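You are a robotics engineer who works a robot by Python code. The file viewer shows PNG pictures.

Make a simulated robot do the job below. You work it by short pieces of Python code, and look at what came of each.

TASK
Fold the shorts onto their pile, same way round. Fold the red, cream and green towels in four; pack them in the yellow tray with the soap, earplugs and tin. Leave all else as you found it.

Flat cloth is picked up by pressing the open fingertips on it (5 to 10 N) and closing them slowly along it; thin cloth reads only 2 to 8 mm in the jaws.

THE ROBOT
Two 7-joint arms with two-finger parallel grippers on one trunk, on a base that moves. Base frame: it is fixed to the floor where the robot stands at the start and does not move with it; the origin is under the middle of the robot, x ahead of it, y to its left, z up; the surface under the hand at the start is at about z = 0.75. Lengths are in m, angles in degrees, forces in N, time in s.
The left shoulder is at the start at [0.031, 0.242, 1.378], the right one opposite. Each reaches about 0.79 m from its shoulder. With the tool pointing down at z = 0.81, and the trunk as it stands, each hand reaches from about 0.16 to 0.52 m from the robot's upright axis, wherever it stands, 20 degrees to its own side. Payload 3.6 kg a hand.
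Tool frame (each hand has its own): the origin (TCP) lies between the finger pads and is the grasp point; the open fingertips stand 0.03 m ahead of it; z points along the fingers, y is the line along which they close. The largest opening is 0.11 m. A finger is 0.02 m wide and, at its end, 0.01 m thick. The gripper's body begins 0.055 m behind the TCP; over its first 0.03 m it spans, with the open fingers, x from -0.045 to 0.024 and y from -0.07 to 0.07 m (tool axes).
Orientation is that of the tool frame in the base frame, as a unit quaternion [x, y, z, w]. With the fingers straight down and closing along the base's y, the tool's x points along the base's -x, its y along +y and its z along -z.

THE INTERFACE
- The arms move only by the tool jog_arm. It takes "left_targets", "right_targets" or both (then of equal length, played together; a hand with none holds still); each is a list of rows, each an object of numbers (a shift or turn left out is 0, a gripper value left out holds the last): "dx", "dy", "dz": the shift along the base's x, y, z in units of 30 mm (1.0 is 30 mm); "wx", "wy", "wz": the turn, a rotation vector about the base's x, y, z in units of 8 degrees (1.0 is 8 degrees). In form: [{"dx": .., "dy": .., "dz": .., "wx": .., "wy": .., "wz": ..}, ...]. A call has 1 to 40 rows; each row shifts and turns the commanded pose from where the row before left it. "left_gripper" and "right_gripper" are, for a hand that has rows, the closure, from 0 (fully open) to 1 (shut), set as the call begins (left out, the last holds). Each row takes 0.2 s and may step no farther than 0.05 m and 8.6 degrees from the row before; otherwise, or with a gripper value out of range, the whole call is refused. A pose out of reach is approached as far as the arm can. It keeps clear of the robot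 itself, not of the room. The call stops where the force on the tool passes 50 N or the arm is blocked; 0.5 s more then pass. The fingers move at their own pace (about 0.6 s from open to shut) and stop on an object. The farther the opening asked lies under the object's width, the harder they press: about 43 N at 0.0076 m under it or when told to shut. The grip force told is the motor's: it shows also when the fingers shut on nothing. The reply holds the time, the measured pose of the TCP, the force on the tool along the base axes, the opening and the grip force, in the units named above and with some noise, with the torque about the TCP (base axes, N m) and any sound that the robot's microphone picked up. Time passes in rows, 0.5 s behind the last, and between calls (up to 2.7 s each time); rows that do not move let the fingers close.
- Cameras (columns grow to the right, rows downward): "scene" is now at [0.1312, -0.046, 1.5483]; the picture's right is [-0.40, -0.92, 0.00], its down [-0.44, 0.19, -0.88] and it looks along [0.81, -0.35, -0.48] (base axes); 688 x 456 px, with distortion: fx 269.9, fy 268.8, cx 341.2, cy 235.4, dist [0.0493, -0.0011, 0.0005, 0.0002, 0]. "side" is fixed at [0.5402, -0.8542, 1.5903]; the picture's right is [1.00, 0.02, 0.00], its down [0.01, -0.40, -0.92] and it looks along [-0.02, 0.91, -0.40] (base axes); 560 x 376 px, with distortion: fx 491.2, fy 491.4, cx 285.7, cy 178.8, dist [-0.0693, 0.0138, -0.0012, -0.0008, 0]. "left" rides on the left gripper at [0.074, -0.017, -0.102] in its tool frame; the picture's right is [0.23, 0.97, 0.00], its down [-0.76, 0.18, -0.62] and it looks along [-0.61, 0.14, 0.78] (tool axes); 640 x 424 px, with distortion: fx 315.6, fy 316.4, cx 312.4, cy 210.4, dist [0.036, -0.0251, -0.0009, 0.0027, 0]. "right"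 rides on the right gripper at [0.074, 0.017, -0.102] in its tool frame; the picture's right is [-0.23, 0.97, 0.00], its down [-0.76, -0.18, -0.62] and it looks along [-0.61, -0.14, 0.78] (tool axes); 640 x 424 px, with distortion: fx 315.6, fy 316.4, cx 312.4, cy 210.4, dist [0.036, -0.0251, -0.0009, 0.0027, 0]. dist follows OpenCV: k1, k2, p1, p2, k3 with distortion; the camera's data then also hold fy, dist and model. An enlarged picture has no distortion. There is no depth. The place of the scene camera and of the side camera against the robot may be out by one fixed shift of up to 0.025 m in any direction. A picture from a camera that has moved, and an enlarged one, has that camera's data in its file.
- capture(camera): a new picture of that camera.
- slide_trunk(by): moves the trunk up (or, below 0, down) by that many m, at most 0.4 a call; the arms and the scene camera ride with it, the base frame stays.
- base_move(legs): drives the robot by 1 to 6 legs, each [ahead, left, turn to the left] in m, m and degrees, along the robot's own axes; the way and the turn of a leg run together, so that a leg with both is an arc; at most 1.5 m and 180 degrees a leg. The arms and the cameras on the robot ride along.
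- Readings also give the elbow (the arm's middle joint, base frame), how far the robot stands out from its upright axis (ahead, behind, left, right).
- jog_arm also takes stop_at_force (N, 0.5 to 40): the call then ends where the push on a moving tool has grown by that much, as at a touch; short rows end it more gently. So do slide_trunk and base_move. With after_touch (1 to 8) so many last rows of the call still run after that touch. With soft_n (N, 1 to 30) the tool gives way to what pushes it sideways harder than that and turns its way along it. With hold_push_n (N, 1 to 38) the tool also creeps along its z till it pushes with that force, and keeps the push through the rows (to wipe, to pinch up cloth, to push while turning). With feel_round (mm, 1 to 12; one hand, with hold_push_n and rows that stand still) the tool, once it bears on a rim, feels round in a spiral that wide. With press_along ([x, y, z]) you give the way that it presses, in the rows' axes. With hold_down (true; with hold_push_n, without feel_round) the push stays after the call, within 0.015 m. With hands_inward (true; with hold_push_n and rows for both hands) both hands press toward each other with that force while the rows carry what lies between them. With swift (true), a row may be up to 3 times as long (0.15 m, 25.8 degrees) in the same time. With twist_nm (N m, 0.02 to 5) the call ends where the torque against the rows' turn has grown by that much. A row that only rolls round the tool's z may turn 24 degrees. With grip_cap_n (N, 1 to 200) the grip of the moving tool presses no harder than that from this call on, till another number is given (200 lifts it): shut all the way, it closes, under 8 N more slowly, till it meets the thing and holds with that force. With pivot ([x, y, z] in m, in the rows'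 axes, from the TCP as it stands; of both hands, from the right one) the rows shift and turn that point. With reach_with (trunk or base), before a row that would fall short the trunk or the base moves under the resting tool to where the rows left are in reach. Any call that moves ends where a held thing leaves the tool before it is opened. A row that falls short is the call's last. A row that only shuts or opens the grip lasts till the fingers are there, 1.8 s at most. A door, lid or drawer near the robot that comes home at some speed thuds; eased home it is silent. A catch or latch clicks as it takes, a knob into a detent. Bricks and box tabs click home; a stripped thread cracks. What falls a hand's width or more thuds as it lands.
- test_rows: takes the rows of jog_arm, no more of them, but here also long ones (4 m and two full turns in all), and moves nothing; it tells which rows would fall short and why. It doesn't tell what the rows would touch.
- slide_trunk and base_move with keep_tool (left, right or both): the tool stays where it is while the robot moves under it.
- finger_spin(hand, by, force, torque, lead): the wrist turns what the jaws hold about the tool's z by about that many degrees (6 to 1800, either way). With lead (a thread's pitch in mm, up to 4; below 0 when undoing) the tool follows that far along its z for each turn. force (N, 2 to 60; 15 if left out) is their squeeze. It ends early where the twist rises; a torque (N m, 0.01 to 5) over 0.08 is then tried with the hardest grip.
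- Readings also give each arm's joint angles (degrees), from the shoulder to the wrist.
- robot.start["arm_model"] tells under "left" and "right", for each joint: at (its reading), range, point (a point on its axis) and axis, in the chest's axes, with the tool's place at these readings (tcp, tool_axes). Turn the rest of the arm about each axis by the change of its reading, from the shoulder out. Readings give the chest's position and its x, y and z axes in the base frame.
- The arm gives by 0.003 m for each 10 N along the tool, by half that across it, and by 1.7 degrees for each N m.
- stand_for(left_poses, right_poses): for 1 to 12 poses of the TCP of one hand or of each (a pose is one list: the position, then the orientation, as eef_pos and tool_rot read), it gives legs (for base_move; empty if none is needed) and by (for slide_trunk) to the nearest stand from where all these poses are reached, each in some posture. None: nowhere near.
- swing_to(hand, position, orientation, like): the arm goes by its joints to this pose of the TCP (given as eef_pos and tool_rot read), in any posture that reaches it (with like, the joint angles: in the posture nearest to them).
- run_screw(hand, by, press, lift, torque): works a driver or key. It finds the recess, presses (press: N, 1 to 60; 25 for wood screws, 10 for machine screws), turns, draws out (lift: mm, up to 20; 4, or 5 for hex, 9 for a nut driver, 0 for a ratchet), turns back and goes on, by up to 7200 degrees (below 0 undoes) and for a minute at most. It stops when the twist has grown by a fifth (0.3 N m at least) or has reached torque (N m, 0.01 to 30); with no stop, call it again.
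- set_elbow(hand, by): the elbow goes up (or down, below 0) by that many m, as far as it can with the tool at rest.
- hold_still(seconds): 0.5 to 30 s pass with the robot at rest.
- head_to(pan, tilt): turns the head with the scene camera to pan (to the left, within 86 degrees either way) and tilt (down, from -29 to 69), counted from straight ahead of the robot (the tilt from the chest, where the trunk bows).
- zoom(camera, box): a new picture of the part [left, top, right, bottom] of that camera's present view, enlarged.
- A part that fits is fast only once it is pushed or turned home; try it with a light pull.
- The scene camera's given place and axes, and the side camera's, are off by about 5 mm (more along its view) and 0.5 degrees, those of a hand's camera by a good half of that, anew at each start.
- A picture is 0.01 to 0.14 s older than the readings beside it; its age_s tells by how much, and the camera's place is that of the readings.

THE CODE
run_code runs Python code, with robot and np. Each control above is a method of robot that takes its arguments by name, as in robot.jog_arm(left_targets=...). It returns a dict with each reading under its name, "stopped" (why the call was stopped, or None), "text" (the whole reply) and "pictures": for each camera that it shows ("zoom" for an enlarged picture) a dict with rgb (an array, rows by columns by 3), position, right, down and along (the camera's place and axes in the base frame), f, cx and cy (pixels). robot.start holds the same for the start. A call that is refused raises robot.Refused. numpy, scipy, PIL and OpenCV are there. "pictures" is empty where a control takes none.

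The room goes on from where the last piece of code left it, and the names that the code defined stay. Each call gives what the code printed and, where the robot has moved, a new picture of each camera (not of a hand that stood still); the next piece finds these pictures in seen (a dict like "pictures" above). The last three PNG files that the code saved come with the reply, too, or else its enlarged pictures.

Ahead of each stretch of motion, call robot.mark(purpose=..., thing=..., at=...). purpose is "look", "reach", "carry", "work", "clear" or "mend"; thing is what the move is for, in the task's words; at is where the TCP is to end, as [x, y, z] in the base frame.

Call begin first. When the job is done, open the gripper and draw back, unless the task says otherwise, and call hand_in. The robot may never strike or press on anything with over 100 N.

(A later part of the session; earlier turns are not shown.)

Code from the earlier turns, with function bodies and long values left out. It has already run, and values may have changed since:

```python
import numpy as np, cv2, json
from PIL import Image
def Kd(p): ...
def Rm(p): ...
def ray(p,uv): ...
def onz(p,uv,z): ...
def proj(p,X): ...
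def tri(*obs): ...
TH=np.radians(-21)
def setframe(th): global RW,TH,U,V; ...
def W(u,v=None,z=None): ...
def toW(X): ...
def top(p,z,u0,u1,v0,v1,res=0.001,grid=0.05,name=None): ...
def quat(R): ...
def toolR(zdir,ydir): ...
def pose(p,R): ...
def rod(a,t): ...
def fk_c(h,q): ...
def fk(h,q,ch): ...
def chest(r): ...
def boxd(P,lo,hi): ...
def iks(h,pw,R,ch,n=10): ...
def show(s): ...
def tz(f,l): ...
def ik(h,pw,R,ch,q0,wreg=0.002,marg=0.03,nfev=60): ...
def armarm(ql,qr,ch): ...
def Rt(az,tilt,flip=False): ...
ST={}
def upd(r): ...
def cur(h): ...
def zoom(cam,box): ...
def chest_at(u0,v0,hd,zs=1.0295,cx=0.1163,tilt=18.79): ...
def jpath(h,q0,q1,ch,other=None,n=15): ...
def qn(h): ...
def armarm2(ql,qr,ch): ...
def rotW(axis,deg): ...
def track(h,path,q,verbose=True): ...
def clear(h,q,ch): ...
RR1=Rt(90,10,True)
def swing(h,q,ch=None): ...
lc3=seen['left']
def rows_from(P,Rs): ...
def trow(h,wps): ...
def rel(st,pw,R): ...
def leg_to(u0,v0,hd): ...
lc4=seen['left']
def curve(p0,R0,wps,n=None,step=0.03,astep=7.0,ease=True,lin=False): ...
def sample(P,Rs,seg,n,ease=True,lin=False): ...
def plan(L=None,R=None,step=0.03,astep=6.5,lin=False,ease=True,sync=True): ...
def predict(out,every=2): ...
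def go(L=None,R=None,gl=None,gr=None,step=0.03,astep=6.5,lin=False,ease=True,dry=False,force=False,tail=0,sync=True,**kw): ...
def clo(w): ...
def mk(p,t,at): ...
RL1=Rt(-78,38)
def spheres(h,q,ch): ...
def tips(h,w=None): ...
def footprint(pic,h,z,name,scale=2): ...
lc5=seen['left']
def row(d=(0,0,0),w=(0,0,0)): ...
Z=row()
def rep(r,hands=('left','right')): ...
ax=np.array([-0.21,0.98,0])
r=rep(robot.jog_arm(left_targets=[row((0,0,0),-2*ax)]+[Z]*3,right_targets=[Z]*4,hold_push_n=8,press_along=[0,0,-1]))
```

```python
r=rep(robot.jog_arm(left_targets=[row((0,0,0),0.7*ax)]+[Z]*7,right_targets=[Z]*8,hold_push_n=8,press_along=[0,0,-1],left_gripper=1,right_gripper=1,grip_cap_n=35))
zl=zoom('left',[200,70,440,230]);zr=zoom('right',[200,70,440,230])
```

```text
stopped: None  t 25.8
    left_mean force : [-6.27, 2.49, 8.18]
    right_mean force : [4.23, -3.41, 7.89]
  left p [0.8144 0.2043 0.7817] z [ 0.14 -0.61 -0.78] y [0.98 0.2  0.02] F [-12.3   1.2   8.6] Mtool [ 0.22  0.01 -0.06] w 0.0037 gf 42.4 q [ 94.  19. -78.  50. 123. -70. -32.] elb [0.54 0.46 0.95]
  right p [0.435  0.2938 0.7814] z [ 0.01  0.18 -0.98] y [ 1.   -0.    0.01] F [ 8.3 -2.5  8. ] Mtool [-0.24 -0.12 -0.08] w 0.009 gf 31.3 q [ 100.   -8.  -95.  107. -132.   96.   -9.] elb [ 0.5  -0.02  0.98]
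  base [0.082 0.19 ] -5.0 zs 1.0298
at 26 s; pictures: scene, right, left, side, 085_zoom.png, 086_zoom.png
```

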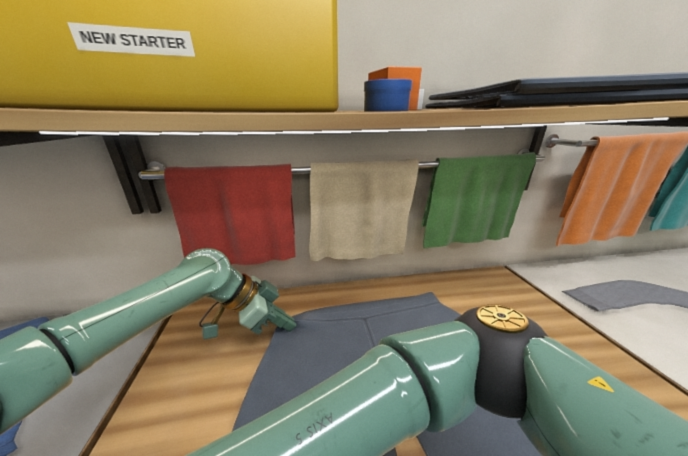

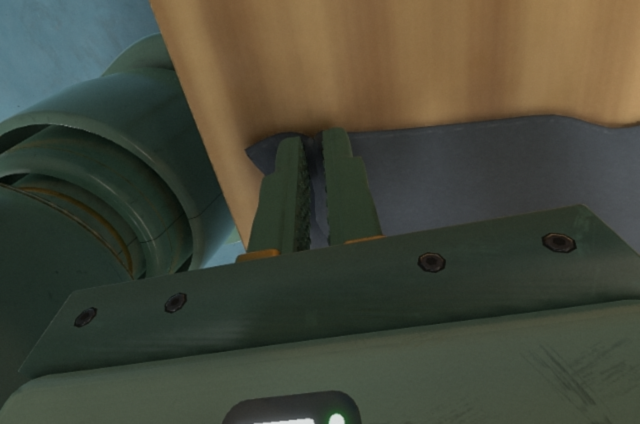

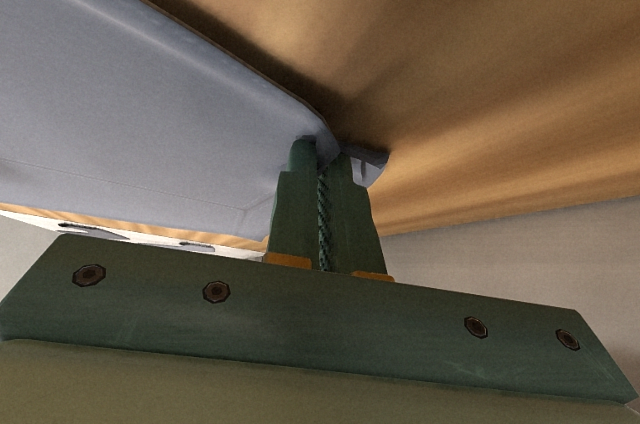

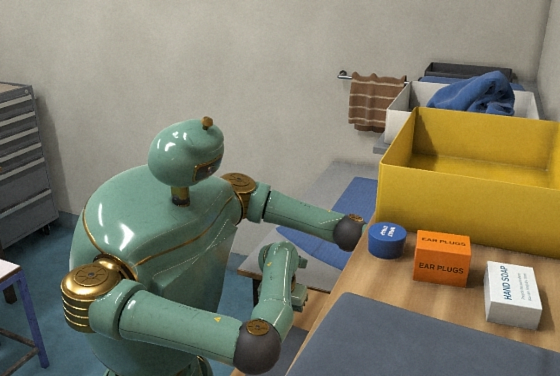

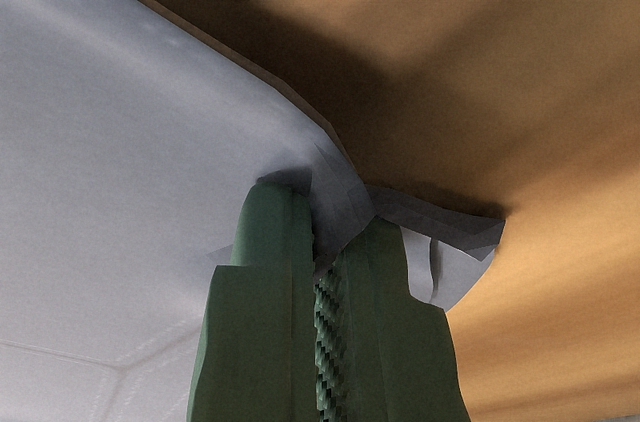

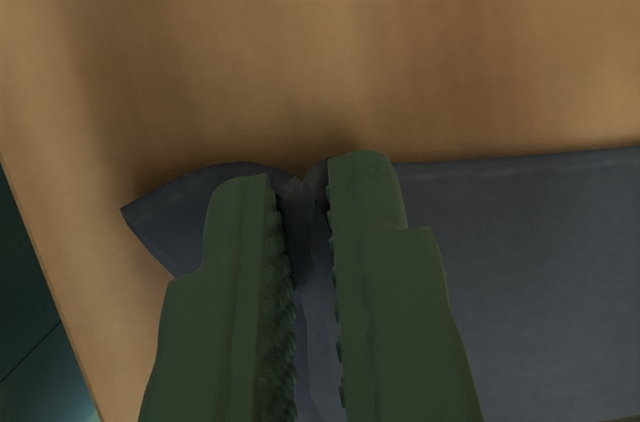

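```python
mk("work","shorts",(0.82,-0.18,0.79))
RR2=rotW([0,1,0],6)@RR1
r=go(L=[((0.809,0.197,0.795),RL1),((0.81,0.16,0.83),RL1),((0.812,0.125,0.85),RL1)],
     R=[((0.443,0.283,0.797),RR1),((0.446,0.215,0.86),RR2),((0.446,0.14,0.905),RR2)],step=0.022)
```

```text
stopped: None  t 28.4
  left p [0.8146 0.1257 0.8456] z [ 0.14 -0.6  -0.79] y [0.98 0.22 0.  ] F [-2.8 -0.1 -0.9] Mtool [ 0.05 -0.02 -0.01] w 0.0037 gf 43.4 q [102.   7. -78.  43. 122. -74. -22.] elb [0.55 0.4  0.99]
  right p [0.4447 0.1397 0.9019] z [-0.11  0.18 -0.98] y [ 0.99  0.   -0.11] F [ 2.4 -0.2 -0.7] Mtool [-0.06  0.03 -0.06] w 0.0068 gf 33.1 q [ 111.   22.  -79.  126. -110.  106.  -23.] elb [ 0.49 -0.18  1.04]
  base [0.082 0.19 ] -5.0 zs 1.0296
at 29 s; pictures: scene, right, left, side
```

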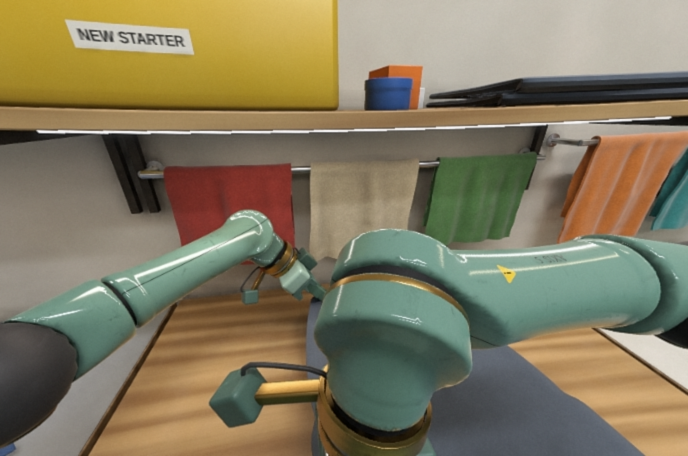

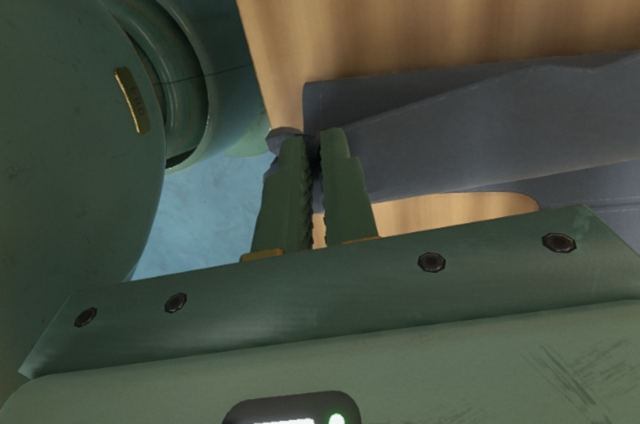

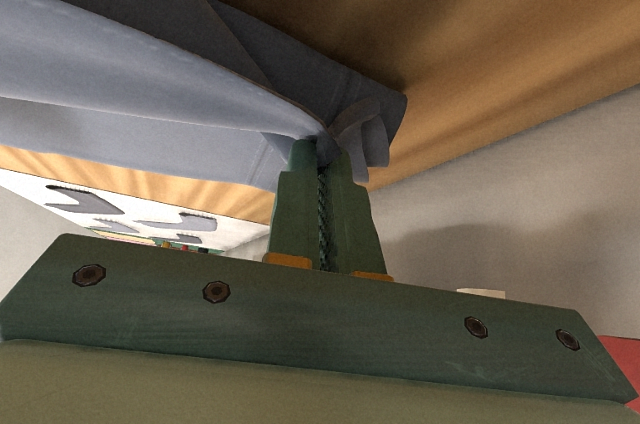

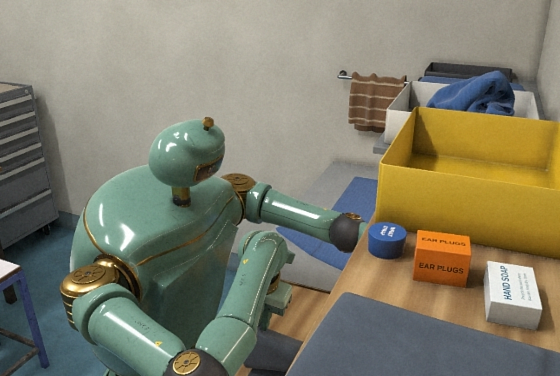

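```python
a=zoom('right',[240,0,640,265]);b=zoom('left',[0,0,420,278]);c=zoom('side',[200,260,380,376])
```

```text
at 29 s; pictures: 091_zoom.png, 092_zoom.png, 093_zoom.png
```

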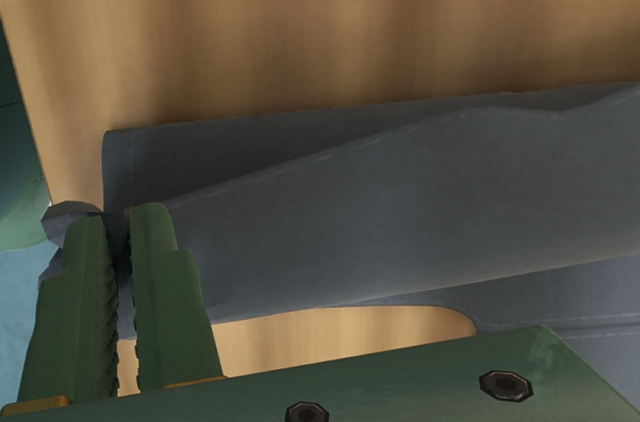

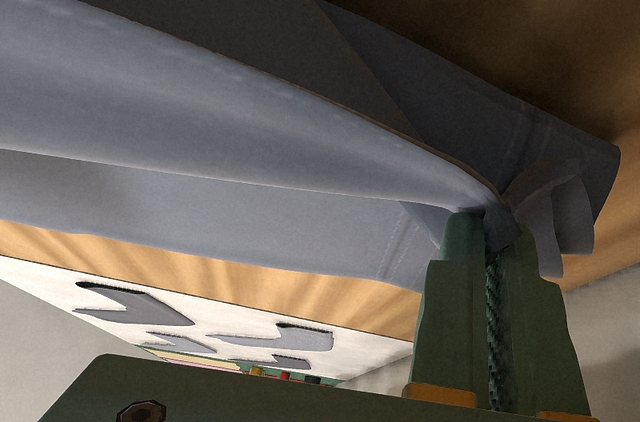

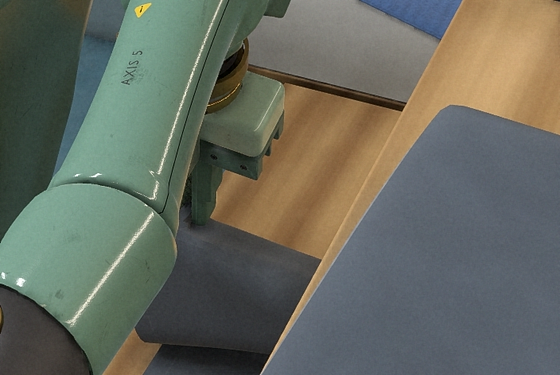

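```python
pl,Rl=cur('left');pr,Rr=cur('right')
stB=(0.085,0.02,-5)
print(trow('right',[rel((0.085,v,-5),pr,Rr) for v in (0.12,0.07,0.02)])[:300])
print(trow('left',[rel((0.085,v,-5),pl,Rl) for v in (0.12,0.07,0.02)])[:300])
def tip(h,d=0.025):
    p,R=cur(h);return p+toW(R[:,2])*d
def tcp(tp,R,d=0.025): return np.array(tp,float)-toW(R[:,2])*d
tl,tr=tip('left'),tip('right');print(tl,tr,np.linalg.norm(tl-tr))
chB=chest_at(*stB);chC=chest_at(0.085,-0.21,-5)
ql=ik('left',pl,Rl,chB,qn('left'))['q'];qr=ik('right',pr,Rr,chB,qn('right'))['q'];print(ql.round(),qr.round(),armarm2(ql,qr,chB))
for roll,fw in[(45,10),(60,15),(70,20),(80,25)]:
    R=rotW([0,1,0],-fw)@rotW([1,0,0],roll)@Rl
    print(roll,fw,toW(R[:,2]).round(2));s=ik('left',tcp((0.815,0.10,0.83),R),R,chB,ql);show(s);show(ik('left',tcp((0.82,-0.177,0.765),R),R,chC,s['q']))
for roll in(40,55):
    R=rotW([1,0,0],roll)@Rr
    print(roll,toW(R[:,2]).round(2));s=ik('right',tcp((0.455,0.07,0.88),R),R,chB,qr);show(s);show(ik('right',tcp((0.46,-0.29,0.77),R),R,chC,s['q']))
```

```text
right hand would fall short: row 3 (row 3: the arm would meet the other arm; short by 0.02 m and 0.0 degrees; the last pose is in reach with the trunk moved by -0.05 m; with reach_with the robot looks for a place from which the rows are in reach)
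every row is in reach
[0.818  0.1108 0.8258] [0.4418 0.1441 0.8775] 0.381129006355269
[ 99.  32. -75.  60. 129. -81. -27.] [ 117.   -9.  -85.   98. -107.   98.  -16.] (0.054, 1, 9)
45 10 [ 0.3   0.14 -0.94]
  q [ 113.   16.  -97.   64.  108. -100.    5.] pe 0.000 re 0.0 elb [0.55 0.28 1.04] {'shelf': 0.05}
  q [107.   6. -99.  52. 102. -92.   2.] pe 0.000 re 0.0 elb [ 0.55 -0.    1.01] {'table': 0.059}
60 15 [ 0.37  0.39 -0.85]
  q [ 115.    8. -104.   61.  105. -108.   15.] pe 0.000 re 0.0 elb [0.55 0.24 1.05] {}
  q [ 105.   -3. -102.   44.   96. -103.   10.] pe 0.000 re 0.0 elb [ 0.54 -0.05  1.  ] {'table': 0.043}
70 20 [ 0.41  0.54 -0.73]
  q [ 113.    2. -107.   57.  102. -116.   23.] pe 0.000 re 0.0 elb [0.55 0.21 1.04] {}
  q [ 101.  -11. -102.   34.   88. -110.   14.] pe 0.000 re 0.0 elb [ 0.53 -0.09  0.98] {'table': 0.027}
80 25 [ 0.43  0.68 -0.6 ]
  q [ 109.   -3. -107.   50.   98. -126.   29.] pe 0.000 re 0.0 elb [0.54 0.18 1.02] {}
  q [  95.  -19.  -90.   21.   67. -114.   14.] pe 0.005 re 1.3 elb [ 0.5  -0.13  0.95] {'table': 0.01, 'chest': 0.057}
40 [-0.11  0.76 -0.64]
  q [  88.   26.  -71.  129. -113.   69.  -19.] pe 0.000 re 0.0 elb [ 0.46 -0.37  0.93] {'chest': 0.047}
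  q [  72.   53.  -73.  130. -100.   60.  -51.] pe 0.000 re 0.0 elb [ 0.35 -0.71  0.91] {'table': 0.037}
55 [-0.11  0.9  -0.42]
  q [  75.   31.  -67.  130. -109.   55.  -27.] pe 0.000 re 0.0 elb [ 0.42 -0.39  0.88] {'chest': 0.055}
  q [ 54.  54. -60. 125. -85.  55. -72.] pe 0.000 re 0.0 elb [ 0.31 -0.71  0.87] {'table': 0.014}
at 29 s; pictures: scene, side
```

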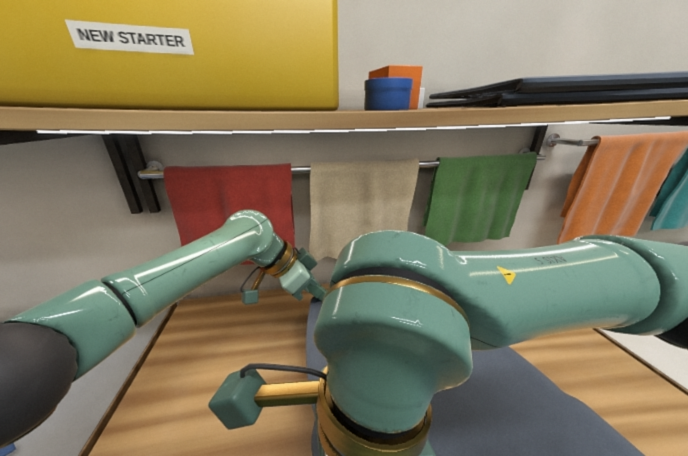

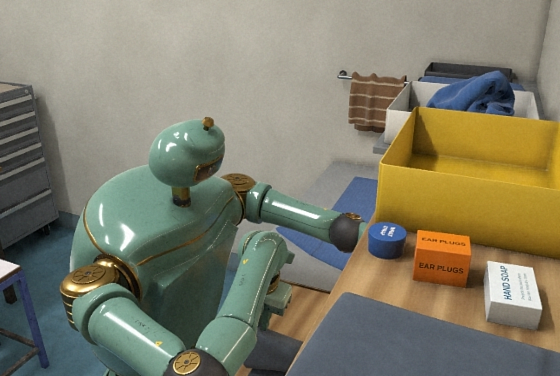

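```python
r=rep(robot.base_move(legs=[leg_to(0.085,0.05,-5)],keep_tool='both'))
pl,Rl=cur('left');pr,Rr=cur('right')
RLa=rotW([0,1,0],-8)@rotW([1,0,0],32)@Rl;RLb=rotW([0,1,0],-18)@rotW([1,0,0],65)@Rl
RRa=rotW([1,0,0],28)@Rr;RRb=rotW([0,1,0],-6)@rotW([1,0,0],52)@Rr
Lw=[(tcp((0.815,0.108,0.835),RLa),RLa),(tcp((0.812,0.10,0.845),RLb),RLb)]
Rw=[(tcp((0.448,0.11,0.885),RRa),RRa),(tcp((0.452,0.07,0.89),RRb),RRb)]
go(L=Lw,R=Rw,dry=True)
```

```text
stopped: None  t 32.6
  left p [0.8143 0.1236 0.8457] z [ 0.14 -0.6  -0.79] y [0.98 0.22 0.  ] F [-3.8 -0.5 -0.7] Mtool [ 0.03  0.02 -0.03] w 0.0037 gf 42.5 q [100.  29. -78.  60. 128. -78. -26.] elb [0.53 0.38 0.99]
  right p [0.4439 0.1385 0.9012] z [-0.11  0.17 -0.98] y [ 0.99  0.01 -0.11] F [ 3.3 -0.5 -0.8] Mtool [-0.09  0.05 -0.05] w 0.0068 gf 33.4 q [ 112.   -5.  -81.  104. -113.  104.  -18.] elb [ 0.51 -0.18  1.05]
  base [0.083 0.049] -5.1 zs 1.0288
13 rows; every row is in reach
({'r_chest': 0.033}, {'left': array([ 116.,    0., -107.,   55.,  107., -113.,   19.]), 'right': array([  76.,   35.,  -63.,  135., -112.,   61.,  -29.])})
at 33 s; pictures: scene, side
```

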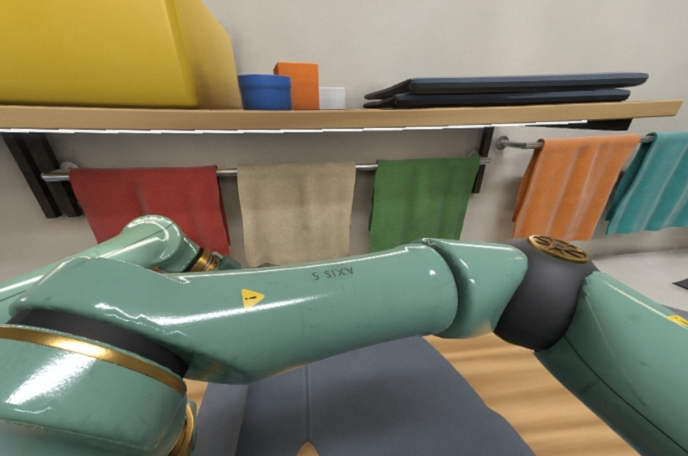

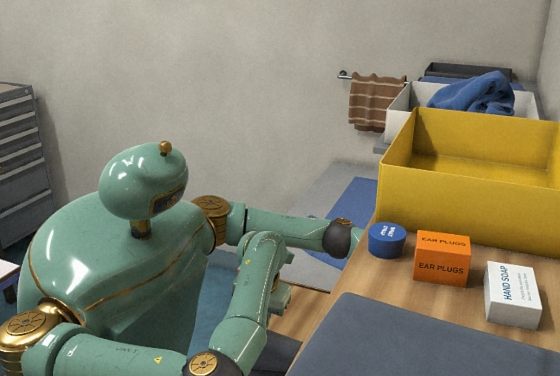

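```python
Lw=[(tcp((0.815,0.108,0.832),RLa),RLa),(tcp((0.812,0.10,0.838),RLb),RLb)]
r=go(L=Lw,R=Rw)
```

```text
stopped: None  t 36.2
  left p [0.802  0.0881 0.8587] z [ 0.4   0.47 -0.79] y [0.87 0.09 0.49] F [0.1 0.7 0.1] Mtool [ 0.19 -0.09 -0.  ] w 0.0034 gf 43.7 q [ 117.    0. -110.   55.  108. -111.   19.] elb [0.55 0.22 1.06]
  right p [0.4537 0.0471 0.9027] z [-0.06  0.88 -0.48] y [1.   0.09 0.04] F [0.3 0.  0.2] Mtool [ 0.01 -0.03 -0.  ] w 0.0065 gf 31.7 q [  74.   34.  -61.  136. -113.   63.  -29.] elb [ 0.41 -0.38  0.88]
  base [0.083 0.049] -5.1 zs 1.0287
at 36 s; pictures: scene, right, left, side
```

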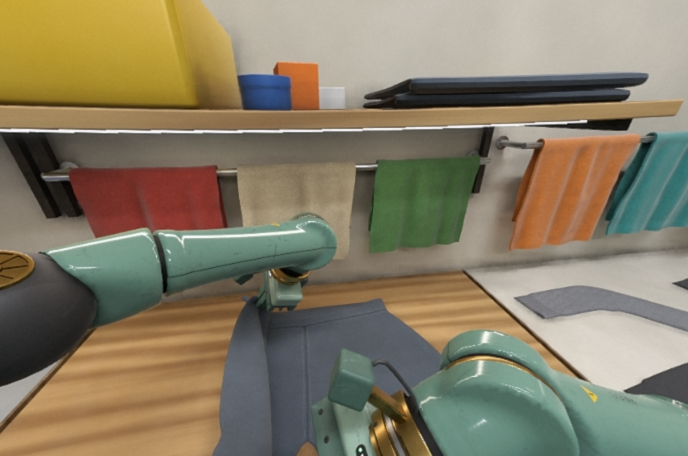

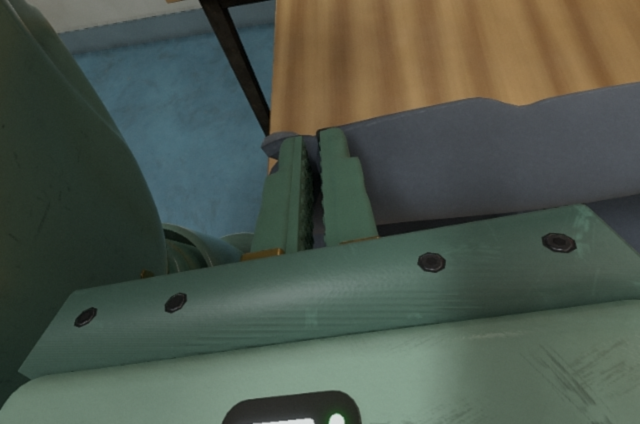

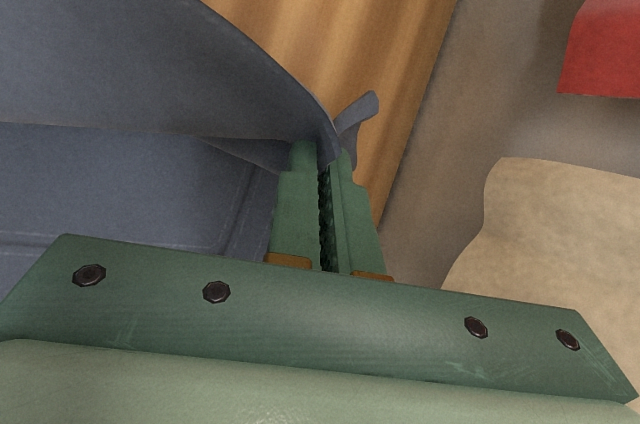

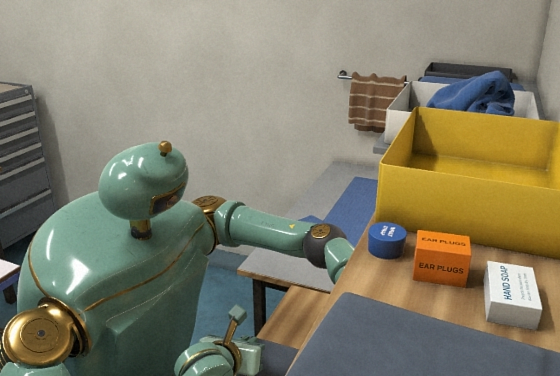

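```python
r=rep(robot.base_move(legs=[leg_to(0.087,-0.165,-5)]))
print(tip('left'),tip('right'))
```

```text
stopped: None  t 38.6
  left p [ 0.8056 -0.1221  0.8579] z [ 0.4   0.47 -0.79] y [0.86 0.1  0.49] F [-0.8  0.4  0.1] Mtool [ 0.1  -0.1   0.01] w 0.0034 gf 42.9 q [ 117.    0. -110.   55.  108. -111.   19.] elb [0.55 0.01 1.06]
  right p [ 0.4574 -0.1633  0.9029] z [-0.06  0.88 -0.48] y [0.99 0.09 0.04] F [ 0.  -0.3  0.5] Mtool [-0.05 -0.05 -0.03] w 0.0065 gf 32.3 q [  74.   34.  -61.  136. -113.   64.  -29.] elb [ 0.42 -0.59  0.88]
  base [ 0.085 -0.161] -4.8 zs 1.0287
[ 0.8156 -0.1105  0.8382] [ 0.4559 -0.1414  0.8909]
at 39 s; pictures: scene, right, left, side
```

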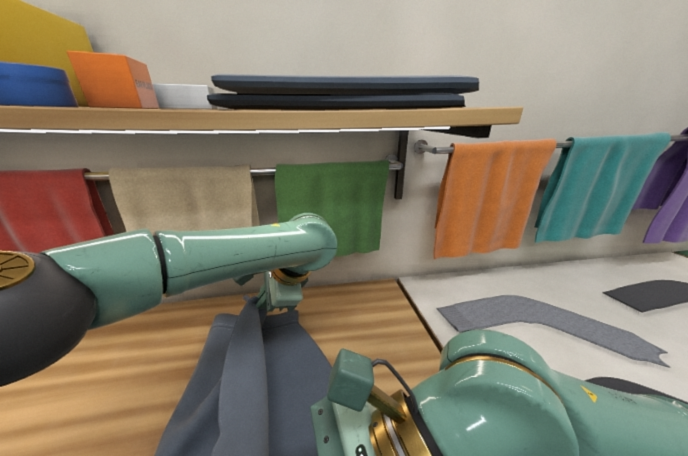

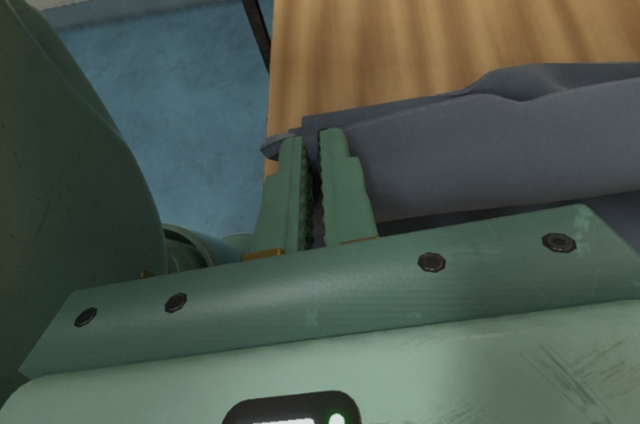

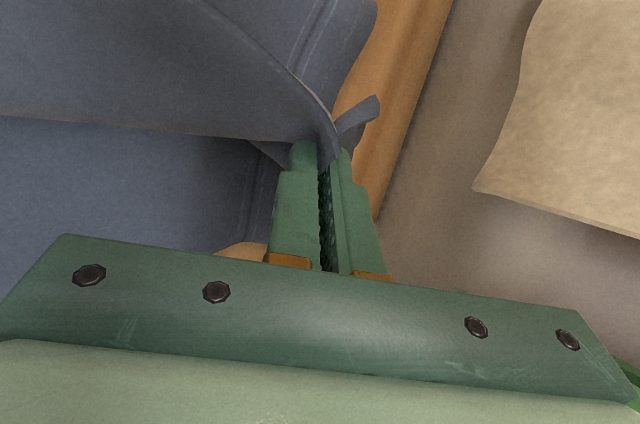

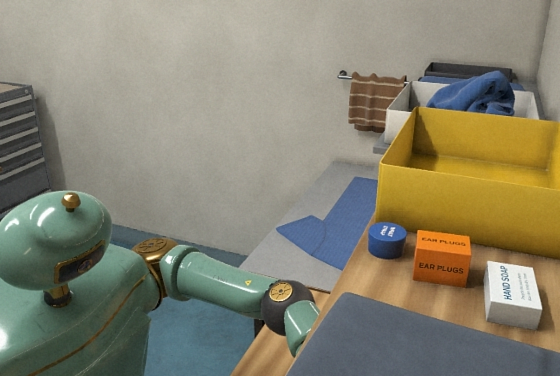

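```python
print('lower waist corner',toW(onz(seen['left'],(268,243),0.755)),toW(onz(seen['scene'],(297,311),0.76)))
print('fold at waist',toW(onz(seen['left'],(377,15),0.765)),'inner hem',toW(onz(seen['right'],(303,117),0.755)))
pl,Rl=cur('left');pr,Rr=cur('right')
RLc=rotW([1,0,0],-14)@Rl;RRc=rotW([1,0,0],-12)@Rr
Lw=[(tcp((0.818,-0.145,0.815),Rl),rotW([1,0,0],-6)@Rl),(tcp((0.821,-0.17,0.785),RLc),RLc)]
Rw=[(tcp((0.459,-0.225,0.85),Rr),rotW([1,0,0],-5)@Rr),(tcp((0.462,-0.283,0.797),RRc),RRc)]
go(L=Lw,R=Rw,dry=True,step=0.022)
```

```text
lower waist corner [ 0.857  -0.1798  0.755 ] [ 0.8829 -0.1817  0.76  ]
fold at waist [0.8853 0.0024 0.765 ] inner hem [ 0.4262 -0.0001  0.755 ]
10 rows; every row is in reach
({}, {'left': array([ 105.,   -3.,  -93.,   47.,   92., -103.,   16.]), 'right': array([ 65.,  61., -60., 134., -99.,  66., -59.])})
at 39 s; pictures: scene, side
```

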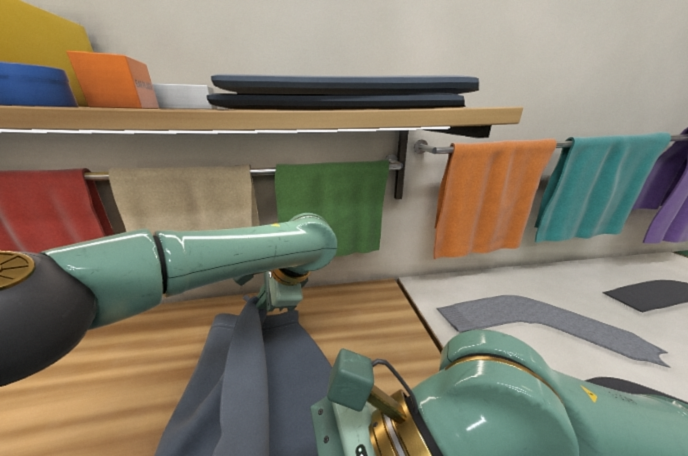

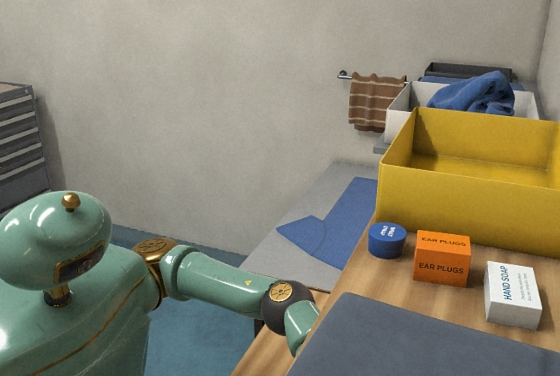

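```python
r=go(L=Lw,R=Rw,step=0.022);print(tip('left'),tip('right'))
```

```text
stopped: None  t 41.8
  left p [ 0.8106 -0.1765  0.8068] z [ 0.4   0.26 -0.88] y [0.86 0.21 0.46] F [-1.6  0.2  0.6] Mtool [ 0.18 -0.02  0.02] w 0.0034 gf 43.2 q [ 110.   -4. -105.   47.  101.  -96.   15.] elb [ 0.55 -0.01  1.02]
  right p [ 0.4636 -0.3016  0.8131] z [-0.06  0.76 -0.65] y [0.99 0.1  0.02] F [1.  1.1 0.3] Mtool [-0.1  -0.03 -0.04] w 0.0068 gf 33.7 q [  65.   60.  -60.  134. -100.   66.  -59.] elb [ 0.32 -0.69  0.91]
  base [ 0.085 -0.161] -4.7 zs 1.0288
[ 0.8206 -0.1699  0.7849] [ 0.462  -0.2827  0.7968]
at 42 s; pictures: scene, right, left, side
```

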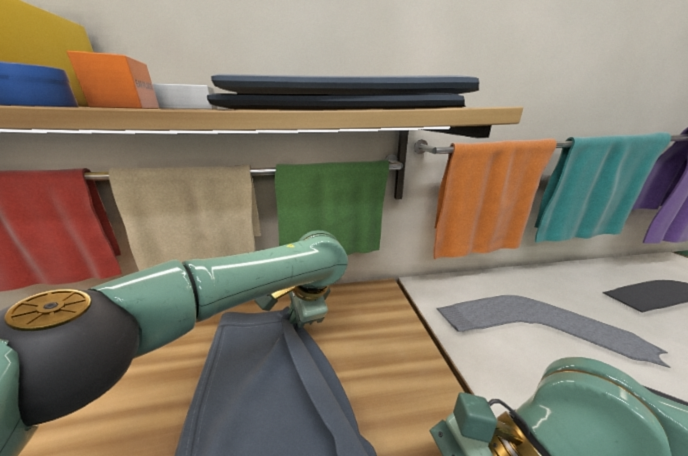

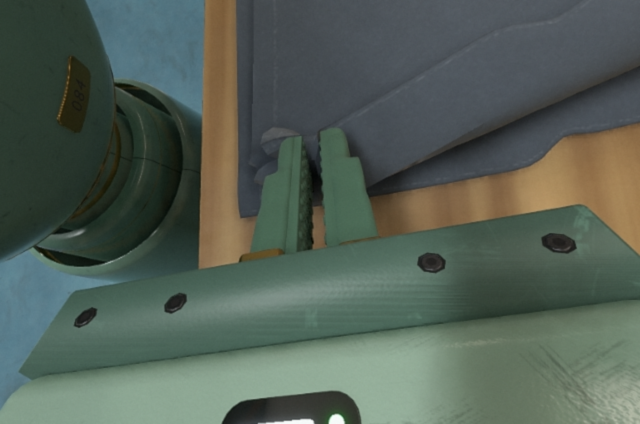

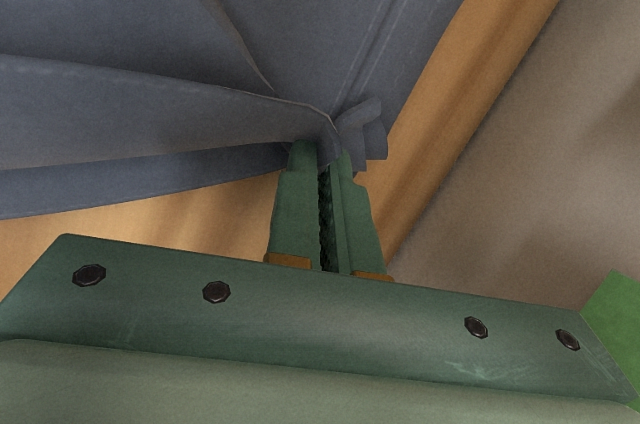

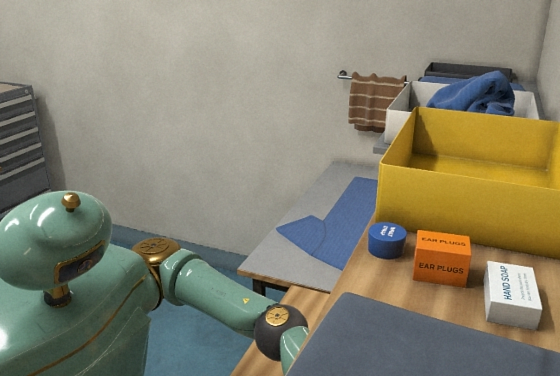

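```python
def fixp(p,cam):
    p=dict(p)
    if cam=='right': p['position']=np.array(p['position'])+0.0045*np.array(p['down'])
    if cam=='scene':
        a=np.radians(ST['robot x, y, heading'][2])
        p['position']=np.array(p['position'])+W(-0.008,0.002,-0.006)
    return p
def cap(cam): return fixp(robot.capture(camera=cam)['pictures'][cam],cam)
top(fixp(seen['right'],'right'),0.756,0.35,0.9,-0.4,0.1,res=0.0008,name='a.png');
top(seen['left'],0.756,0.45,0.95,-0.35,0.1,res=0.0008,name='b.png');
top(fixp(seen['scene'],'scene'),0.756,0.45,0.98,-0.4,0.1,res=0.0008,name='c.png');
```

```text
at 42 s; pictures: a.png, b.png, c.png
```

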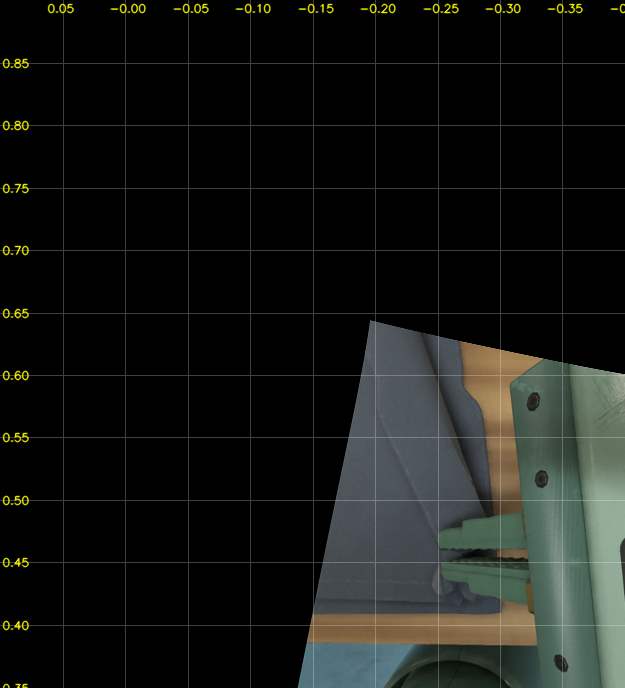

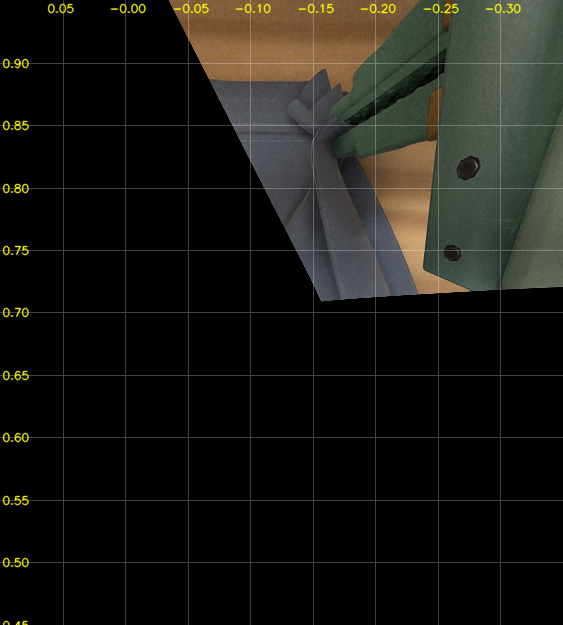

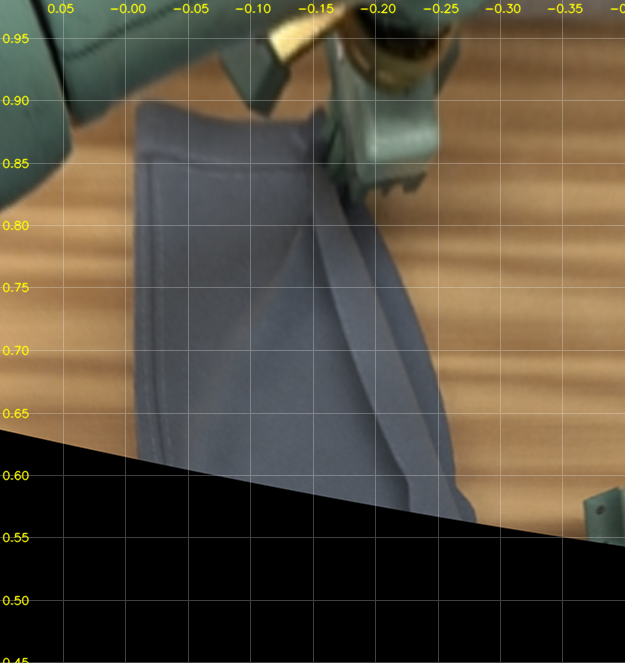

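```python
pl,Rl=cur('left');pr,Rr=cur('right')
r=go(L=[(pl+[0.001,0.003,-0.004],Rl)],R=[(pr+[-0.003,0,-0.018],Rr)],step=0.01)
mk("clear","shorts",(0.76,-0.2,0.87))
r=rep(robot.jog_arm(left_targets=[Z]*3,right_targets=[Z]*3,left_gripper=clo(0.035),right_gripper=clo(0.05)))
pl,Rl=cur('left');pr,Rr=cur('right')
r=go(L=[(pl-0.045*toW(Rl[:,2]),Rl)],R=[(pr-0.035*toW(Rr[:,2])+[0,0,0.02],Rr)],step=0.015)
```

```text
stopped: None  t 42.8
  left p [ 0.811  -0.1738  0.8026] z [ 0.4   0.26 -0.88] y [0.86 0.21 0.46] F [-3.  -0.7  0.5] Mtool [ 0.16 -0.03 -0.  ] w 0.0034 gf 43.1 q [ 109.   -3. -105.   48.  100.  -96.   15.] elb [ 0.55 -0.01  1.02]
  right p [ 0.4607 -0.3014  0.7953] z [-0.06  0.76 -0.65] y [0.99 0.1  0.02] F [2.5 1.4 0.2] Mtool [-0.12  0.02 -0.06] w 0.0068 gf 33.9 q [  63.   60.  -61.  134. -101.   64.  -60.] elb [ 0.31 -0.69  0.91]
  base [ 0.085 -0.161] -4.7 zs 1.0287
stopped: None  t 44.1
    left_mean force : [-0.38, 0.17, 0.8]
    right_mean force : [0.23, 0.36, 0.01]
  left p [ 0.8121 -0.1734  0.8033] z [ 0.4   0.26 -0.88] y [0.87 0.21 0.45] F [0.1 0.5 0.8] Mtool [ 0.06 -0.07 -0.  ] w 0.0344 gf 0.0 q [ 109.   -4. -105.   47.  100.  -96.   15.] elb [ 0.55 -0.01  1.02]
  right p [ 0.4598 -0.3015  0.7951] z [-0.06  0.75 -0.65] y [0.99 0.1  0.02] F [-0.2  0.2  0.1] Mtool [-0.01  0.01 -0.02] w 0.0496 gf 0.1 q [  63.   61.  -61.  134. -101.   64.  -60.] elb [ 0.31 -0.69  0.91]
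  base [ 0.085 -0.161] -4.7 zs 1.0287
stopped: None  t 45.4
  left p [ 0.7944 -0.1851  0.8419] z [ 0.4   0.26 -0.88] y [0.86 0.21 0.45] F [0.4 0.5 0.6] Mtool [ 0.1  -0.05  0.  ] w 0.0344 gf 0.1 q [ 114.   -2. -103.   54.  105. -102.   21.] elb [ 0.55 -0.    1.04]
  right p [ 0.4622 -0.3288  0.8379] z [-0.06  0.76 -0.65] y [0.99 0.1  0.02] F [-0.2 -0.1 -0.1] Mtool [-0.01  0.06 -0.01] w 0.0496 gf 0.1 q [ 66.  66. -56. 135. -92.  68. -64.] elb [ 0.3  -0.7   0.93]
  base [ 0.085 -0.161] -4.7 zs 1.0287
at 46 s; pictures: scene, right, left, side
```

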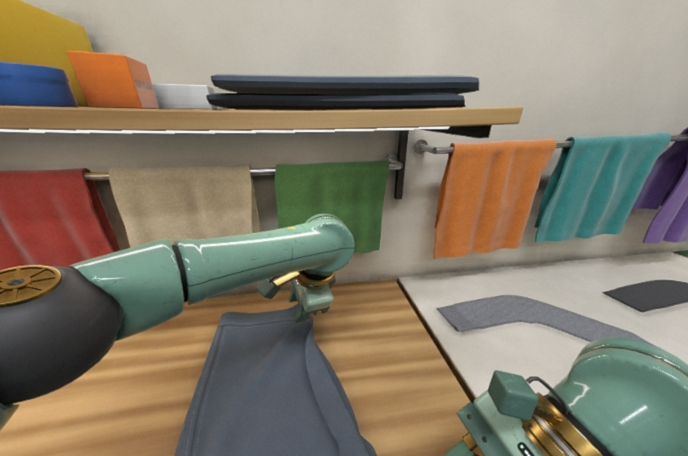

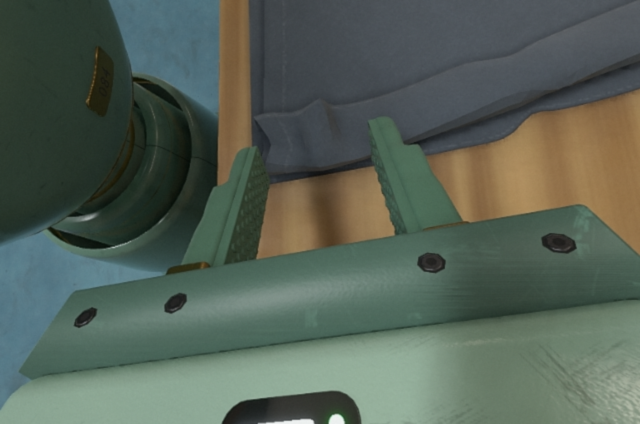

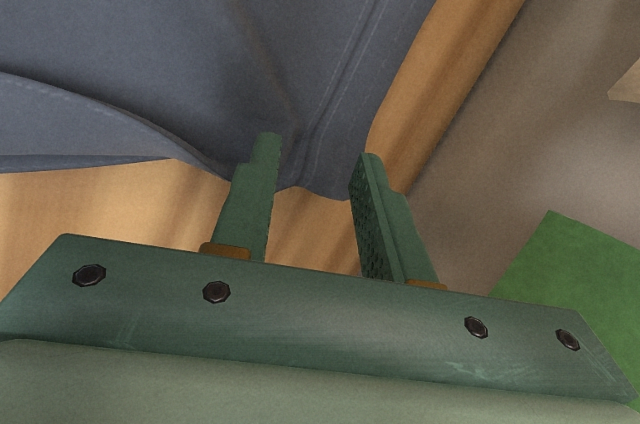

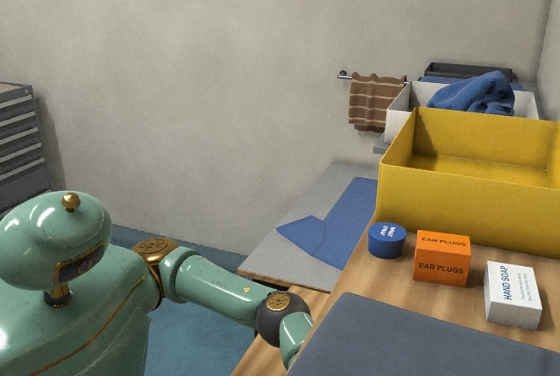

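```python
r1=cap('right');l1=cap('left');s1=cap('scene')
top(r1,0.765,0.35,0.8,-0.4,0.0,res=0.0007,name='a.png');
top(s1,0.765,0.45,0.98,-0.4,0.1,res=0.0008,name='c.png');
zs=zoom('scene',[160,290,420,456]);Image.fromarray(zs['rgb']).save('b.png')
print('notch',toW(tri((r1,(468,62)),(s1,(331,434)))[0]))
```

```text
notch [ 0.575  -0.2259  0.7622]
at 46 s; pictures: a.png, c.png, b.png
```

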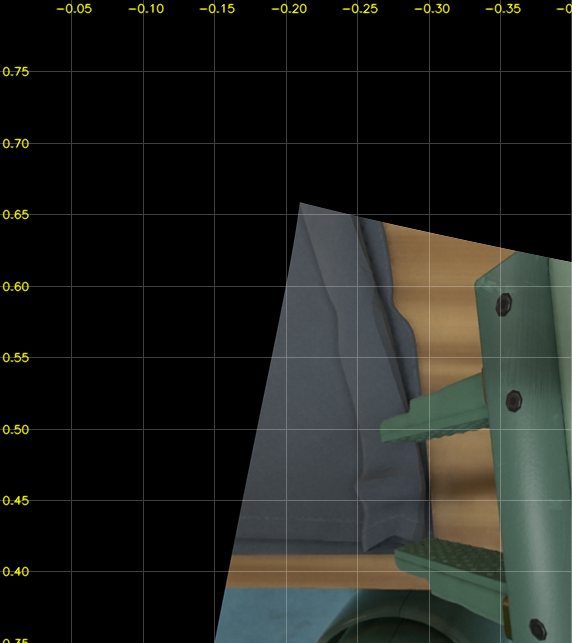

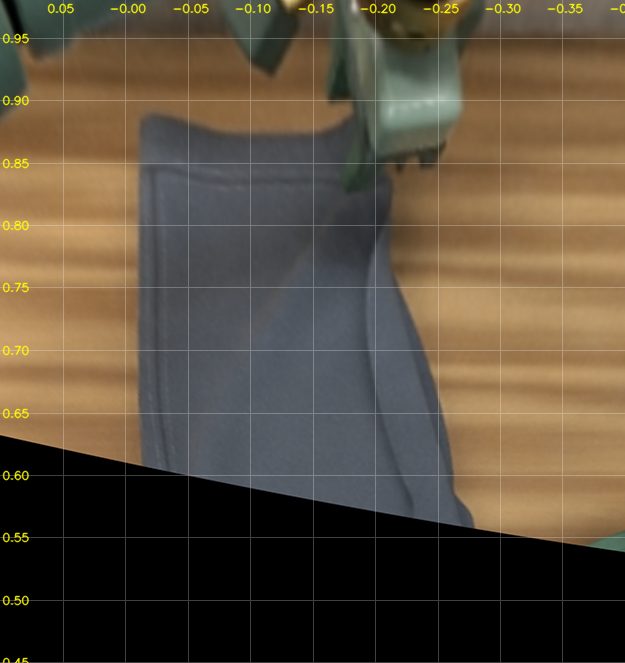

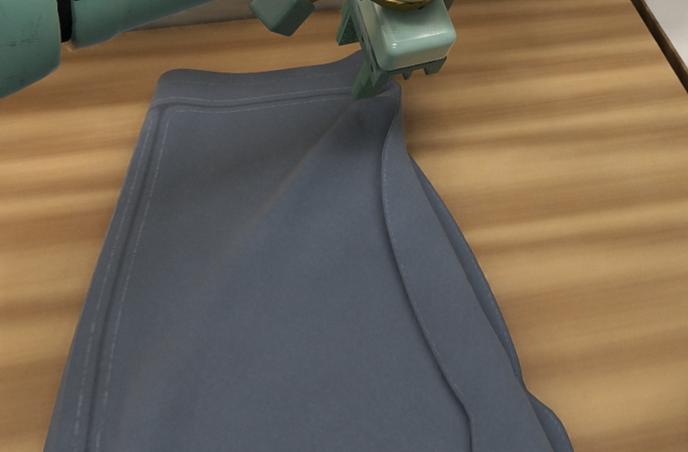

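```python
print('table corner',toW(onz(s1,(398,280),0.749)),toW(onz(s1,(468,392),0.749)))
RV=toolR([0,0,-1],[1,0,0])   # upright, closing along u, camera on the left
mk("mend","shorts",(0.565,-0.345,0.787))
pr,Rr=cur('right')
r=go(R=[((0.52,-0.25,0.85),rotW([1,0,0],22)@RV),((0.562,-0.185,0.825),RV),((0.562,-0.18,0.80),RV)],gr=0)
r=rep(robot.jog_arm(right_targets=[row((0,0,-0.003))]*8+[row((0,0,0.002))],stop_at_force=1.5,after_touch=1),hands=('right',))
```

```text
table corner [ 0.9632 -0.466   0.749 ] [ 0.6282 -0.4626  0.749 ]
stopped: None  t 48.2
  right p [ 0.5622 -0.1801  0.7992] z [-0.  0. -1.] y [ 1. -0. -0.] F [-0.2 -0.2 -0.1] Mtool [-0.04  0.03 -0.01] w 0.1097 gf 0.0 q [ 104.    9.  -91.  100. -129.  108.  -39.] elb [ 0.51 -0.46  1.  ]
  base [ 0.085 -0.161] -4.7 zs 1.0287
stopped: None  t 50.6
    a touch in row 7; it went on from row 9 : 
  right p [ 0.5626 -0.1795  0.785 ] z [-0.  0. -1.] y [ 1. -0. -0.] F [ 0.4 -0.   0.2] Mtool [ 0.08  0.   -0.01] w 0.1097 gf 0.1 q [ 103.    9.  -92.   99. -130.  107.  -38.] elb [ 0.51 -0.46  0.99]
  base [ 0.085 -0.161] -4.7 zs 1.0287
at 51 s; pictures: scene, right, side
```

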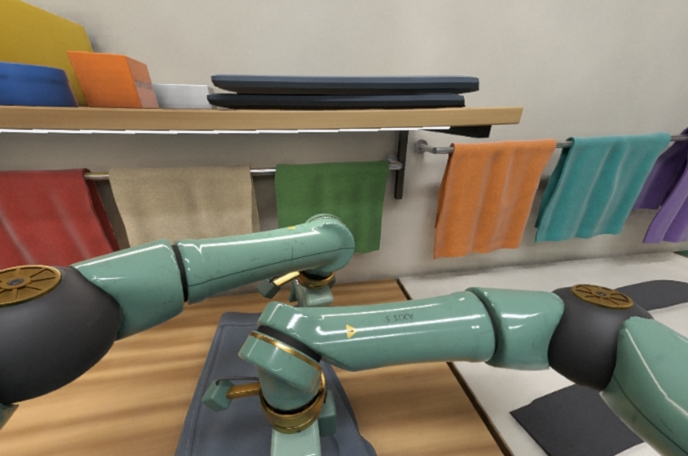

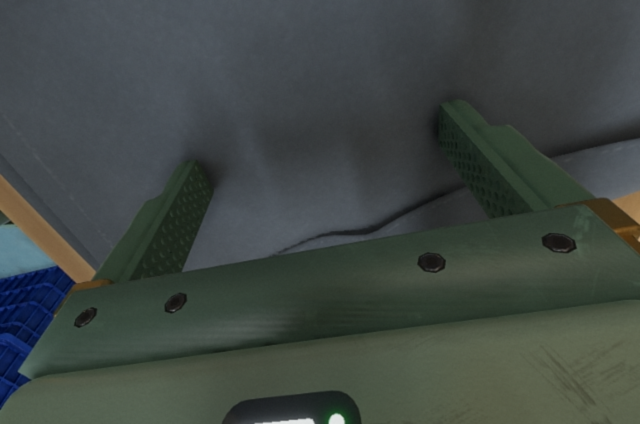

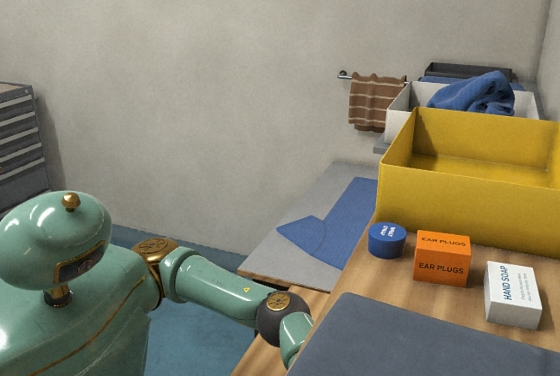

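```python
pr,Rr=cur('right')
r=go(R=[(pr+[0,-0.02,0.002],RV),(pr+[0,-0.09,0.002],RV),(pr+[0,-0.135,0.006],RV),(pr+[-0.02,-0.175,0.045],RV)],step=0.015)
```

```text
stopped: None  t 54.1
  right p [ 0.5421 -0.355   0.8303] z [ 0.   -0.01 -1.  ] y [1. 0. 0.] F [ 0.4 -0.1 -0.6] Mtool [ 0.04 -0.   -0.01] w 0.1097 gf 0.0 q [ 110.   42.  -92.  121. -124.  108.  -50.] elb [ 0.44 -0.62  1.03]
  base [ 0.085 -0.161] -4.7 zs 1.0287
at 54 s; pictures: scene, right, side
```

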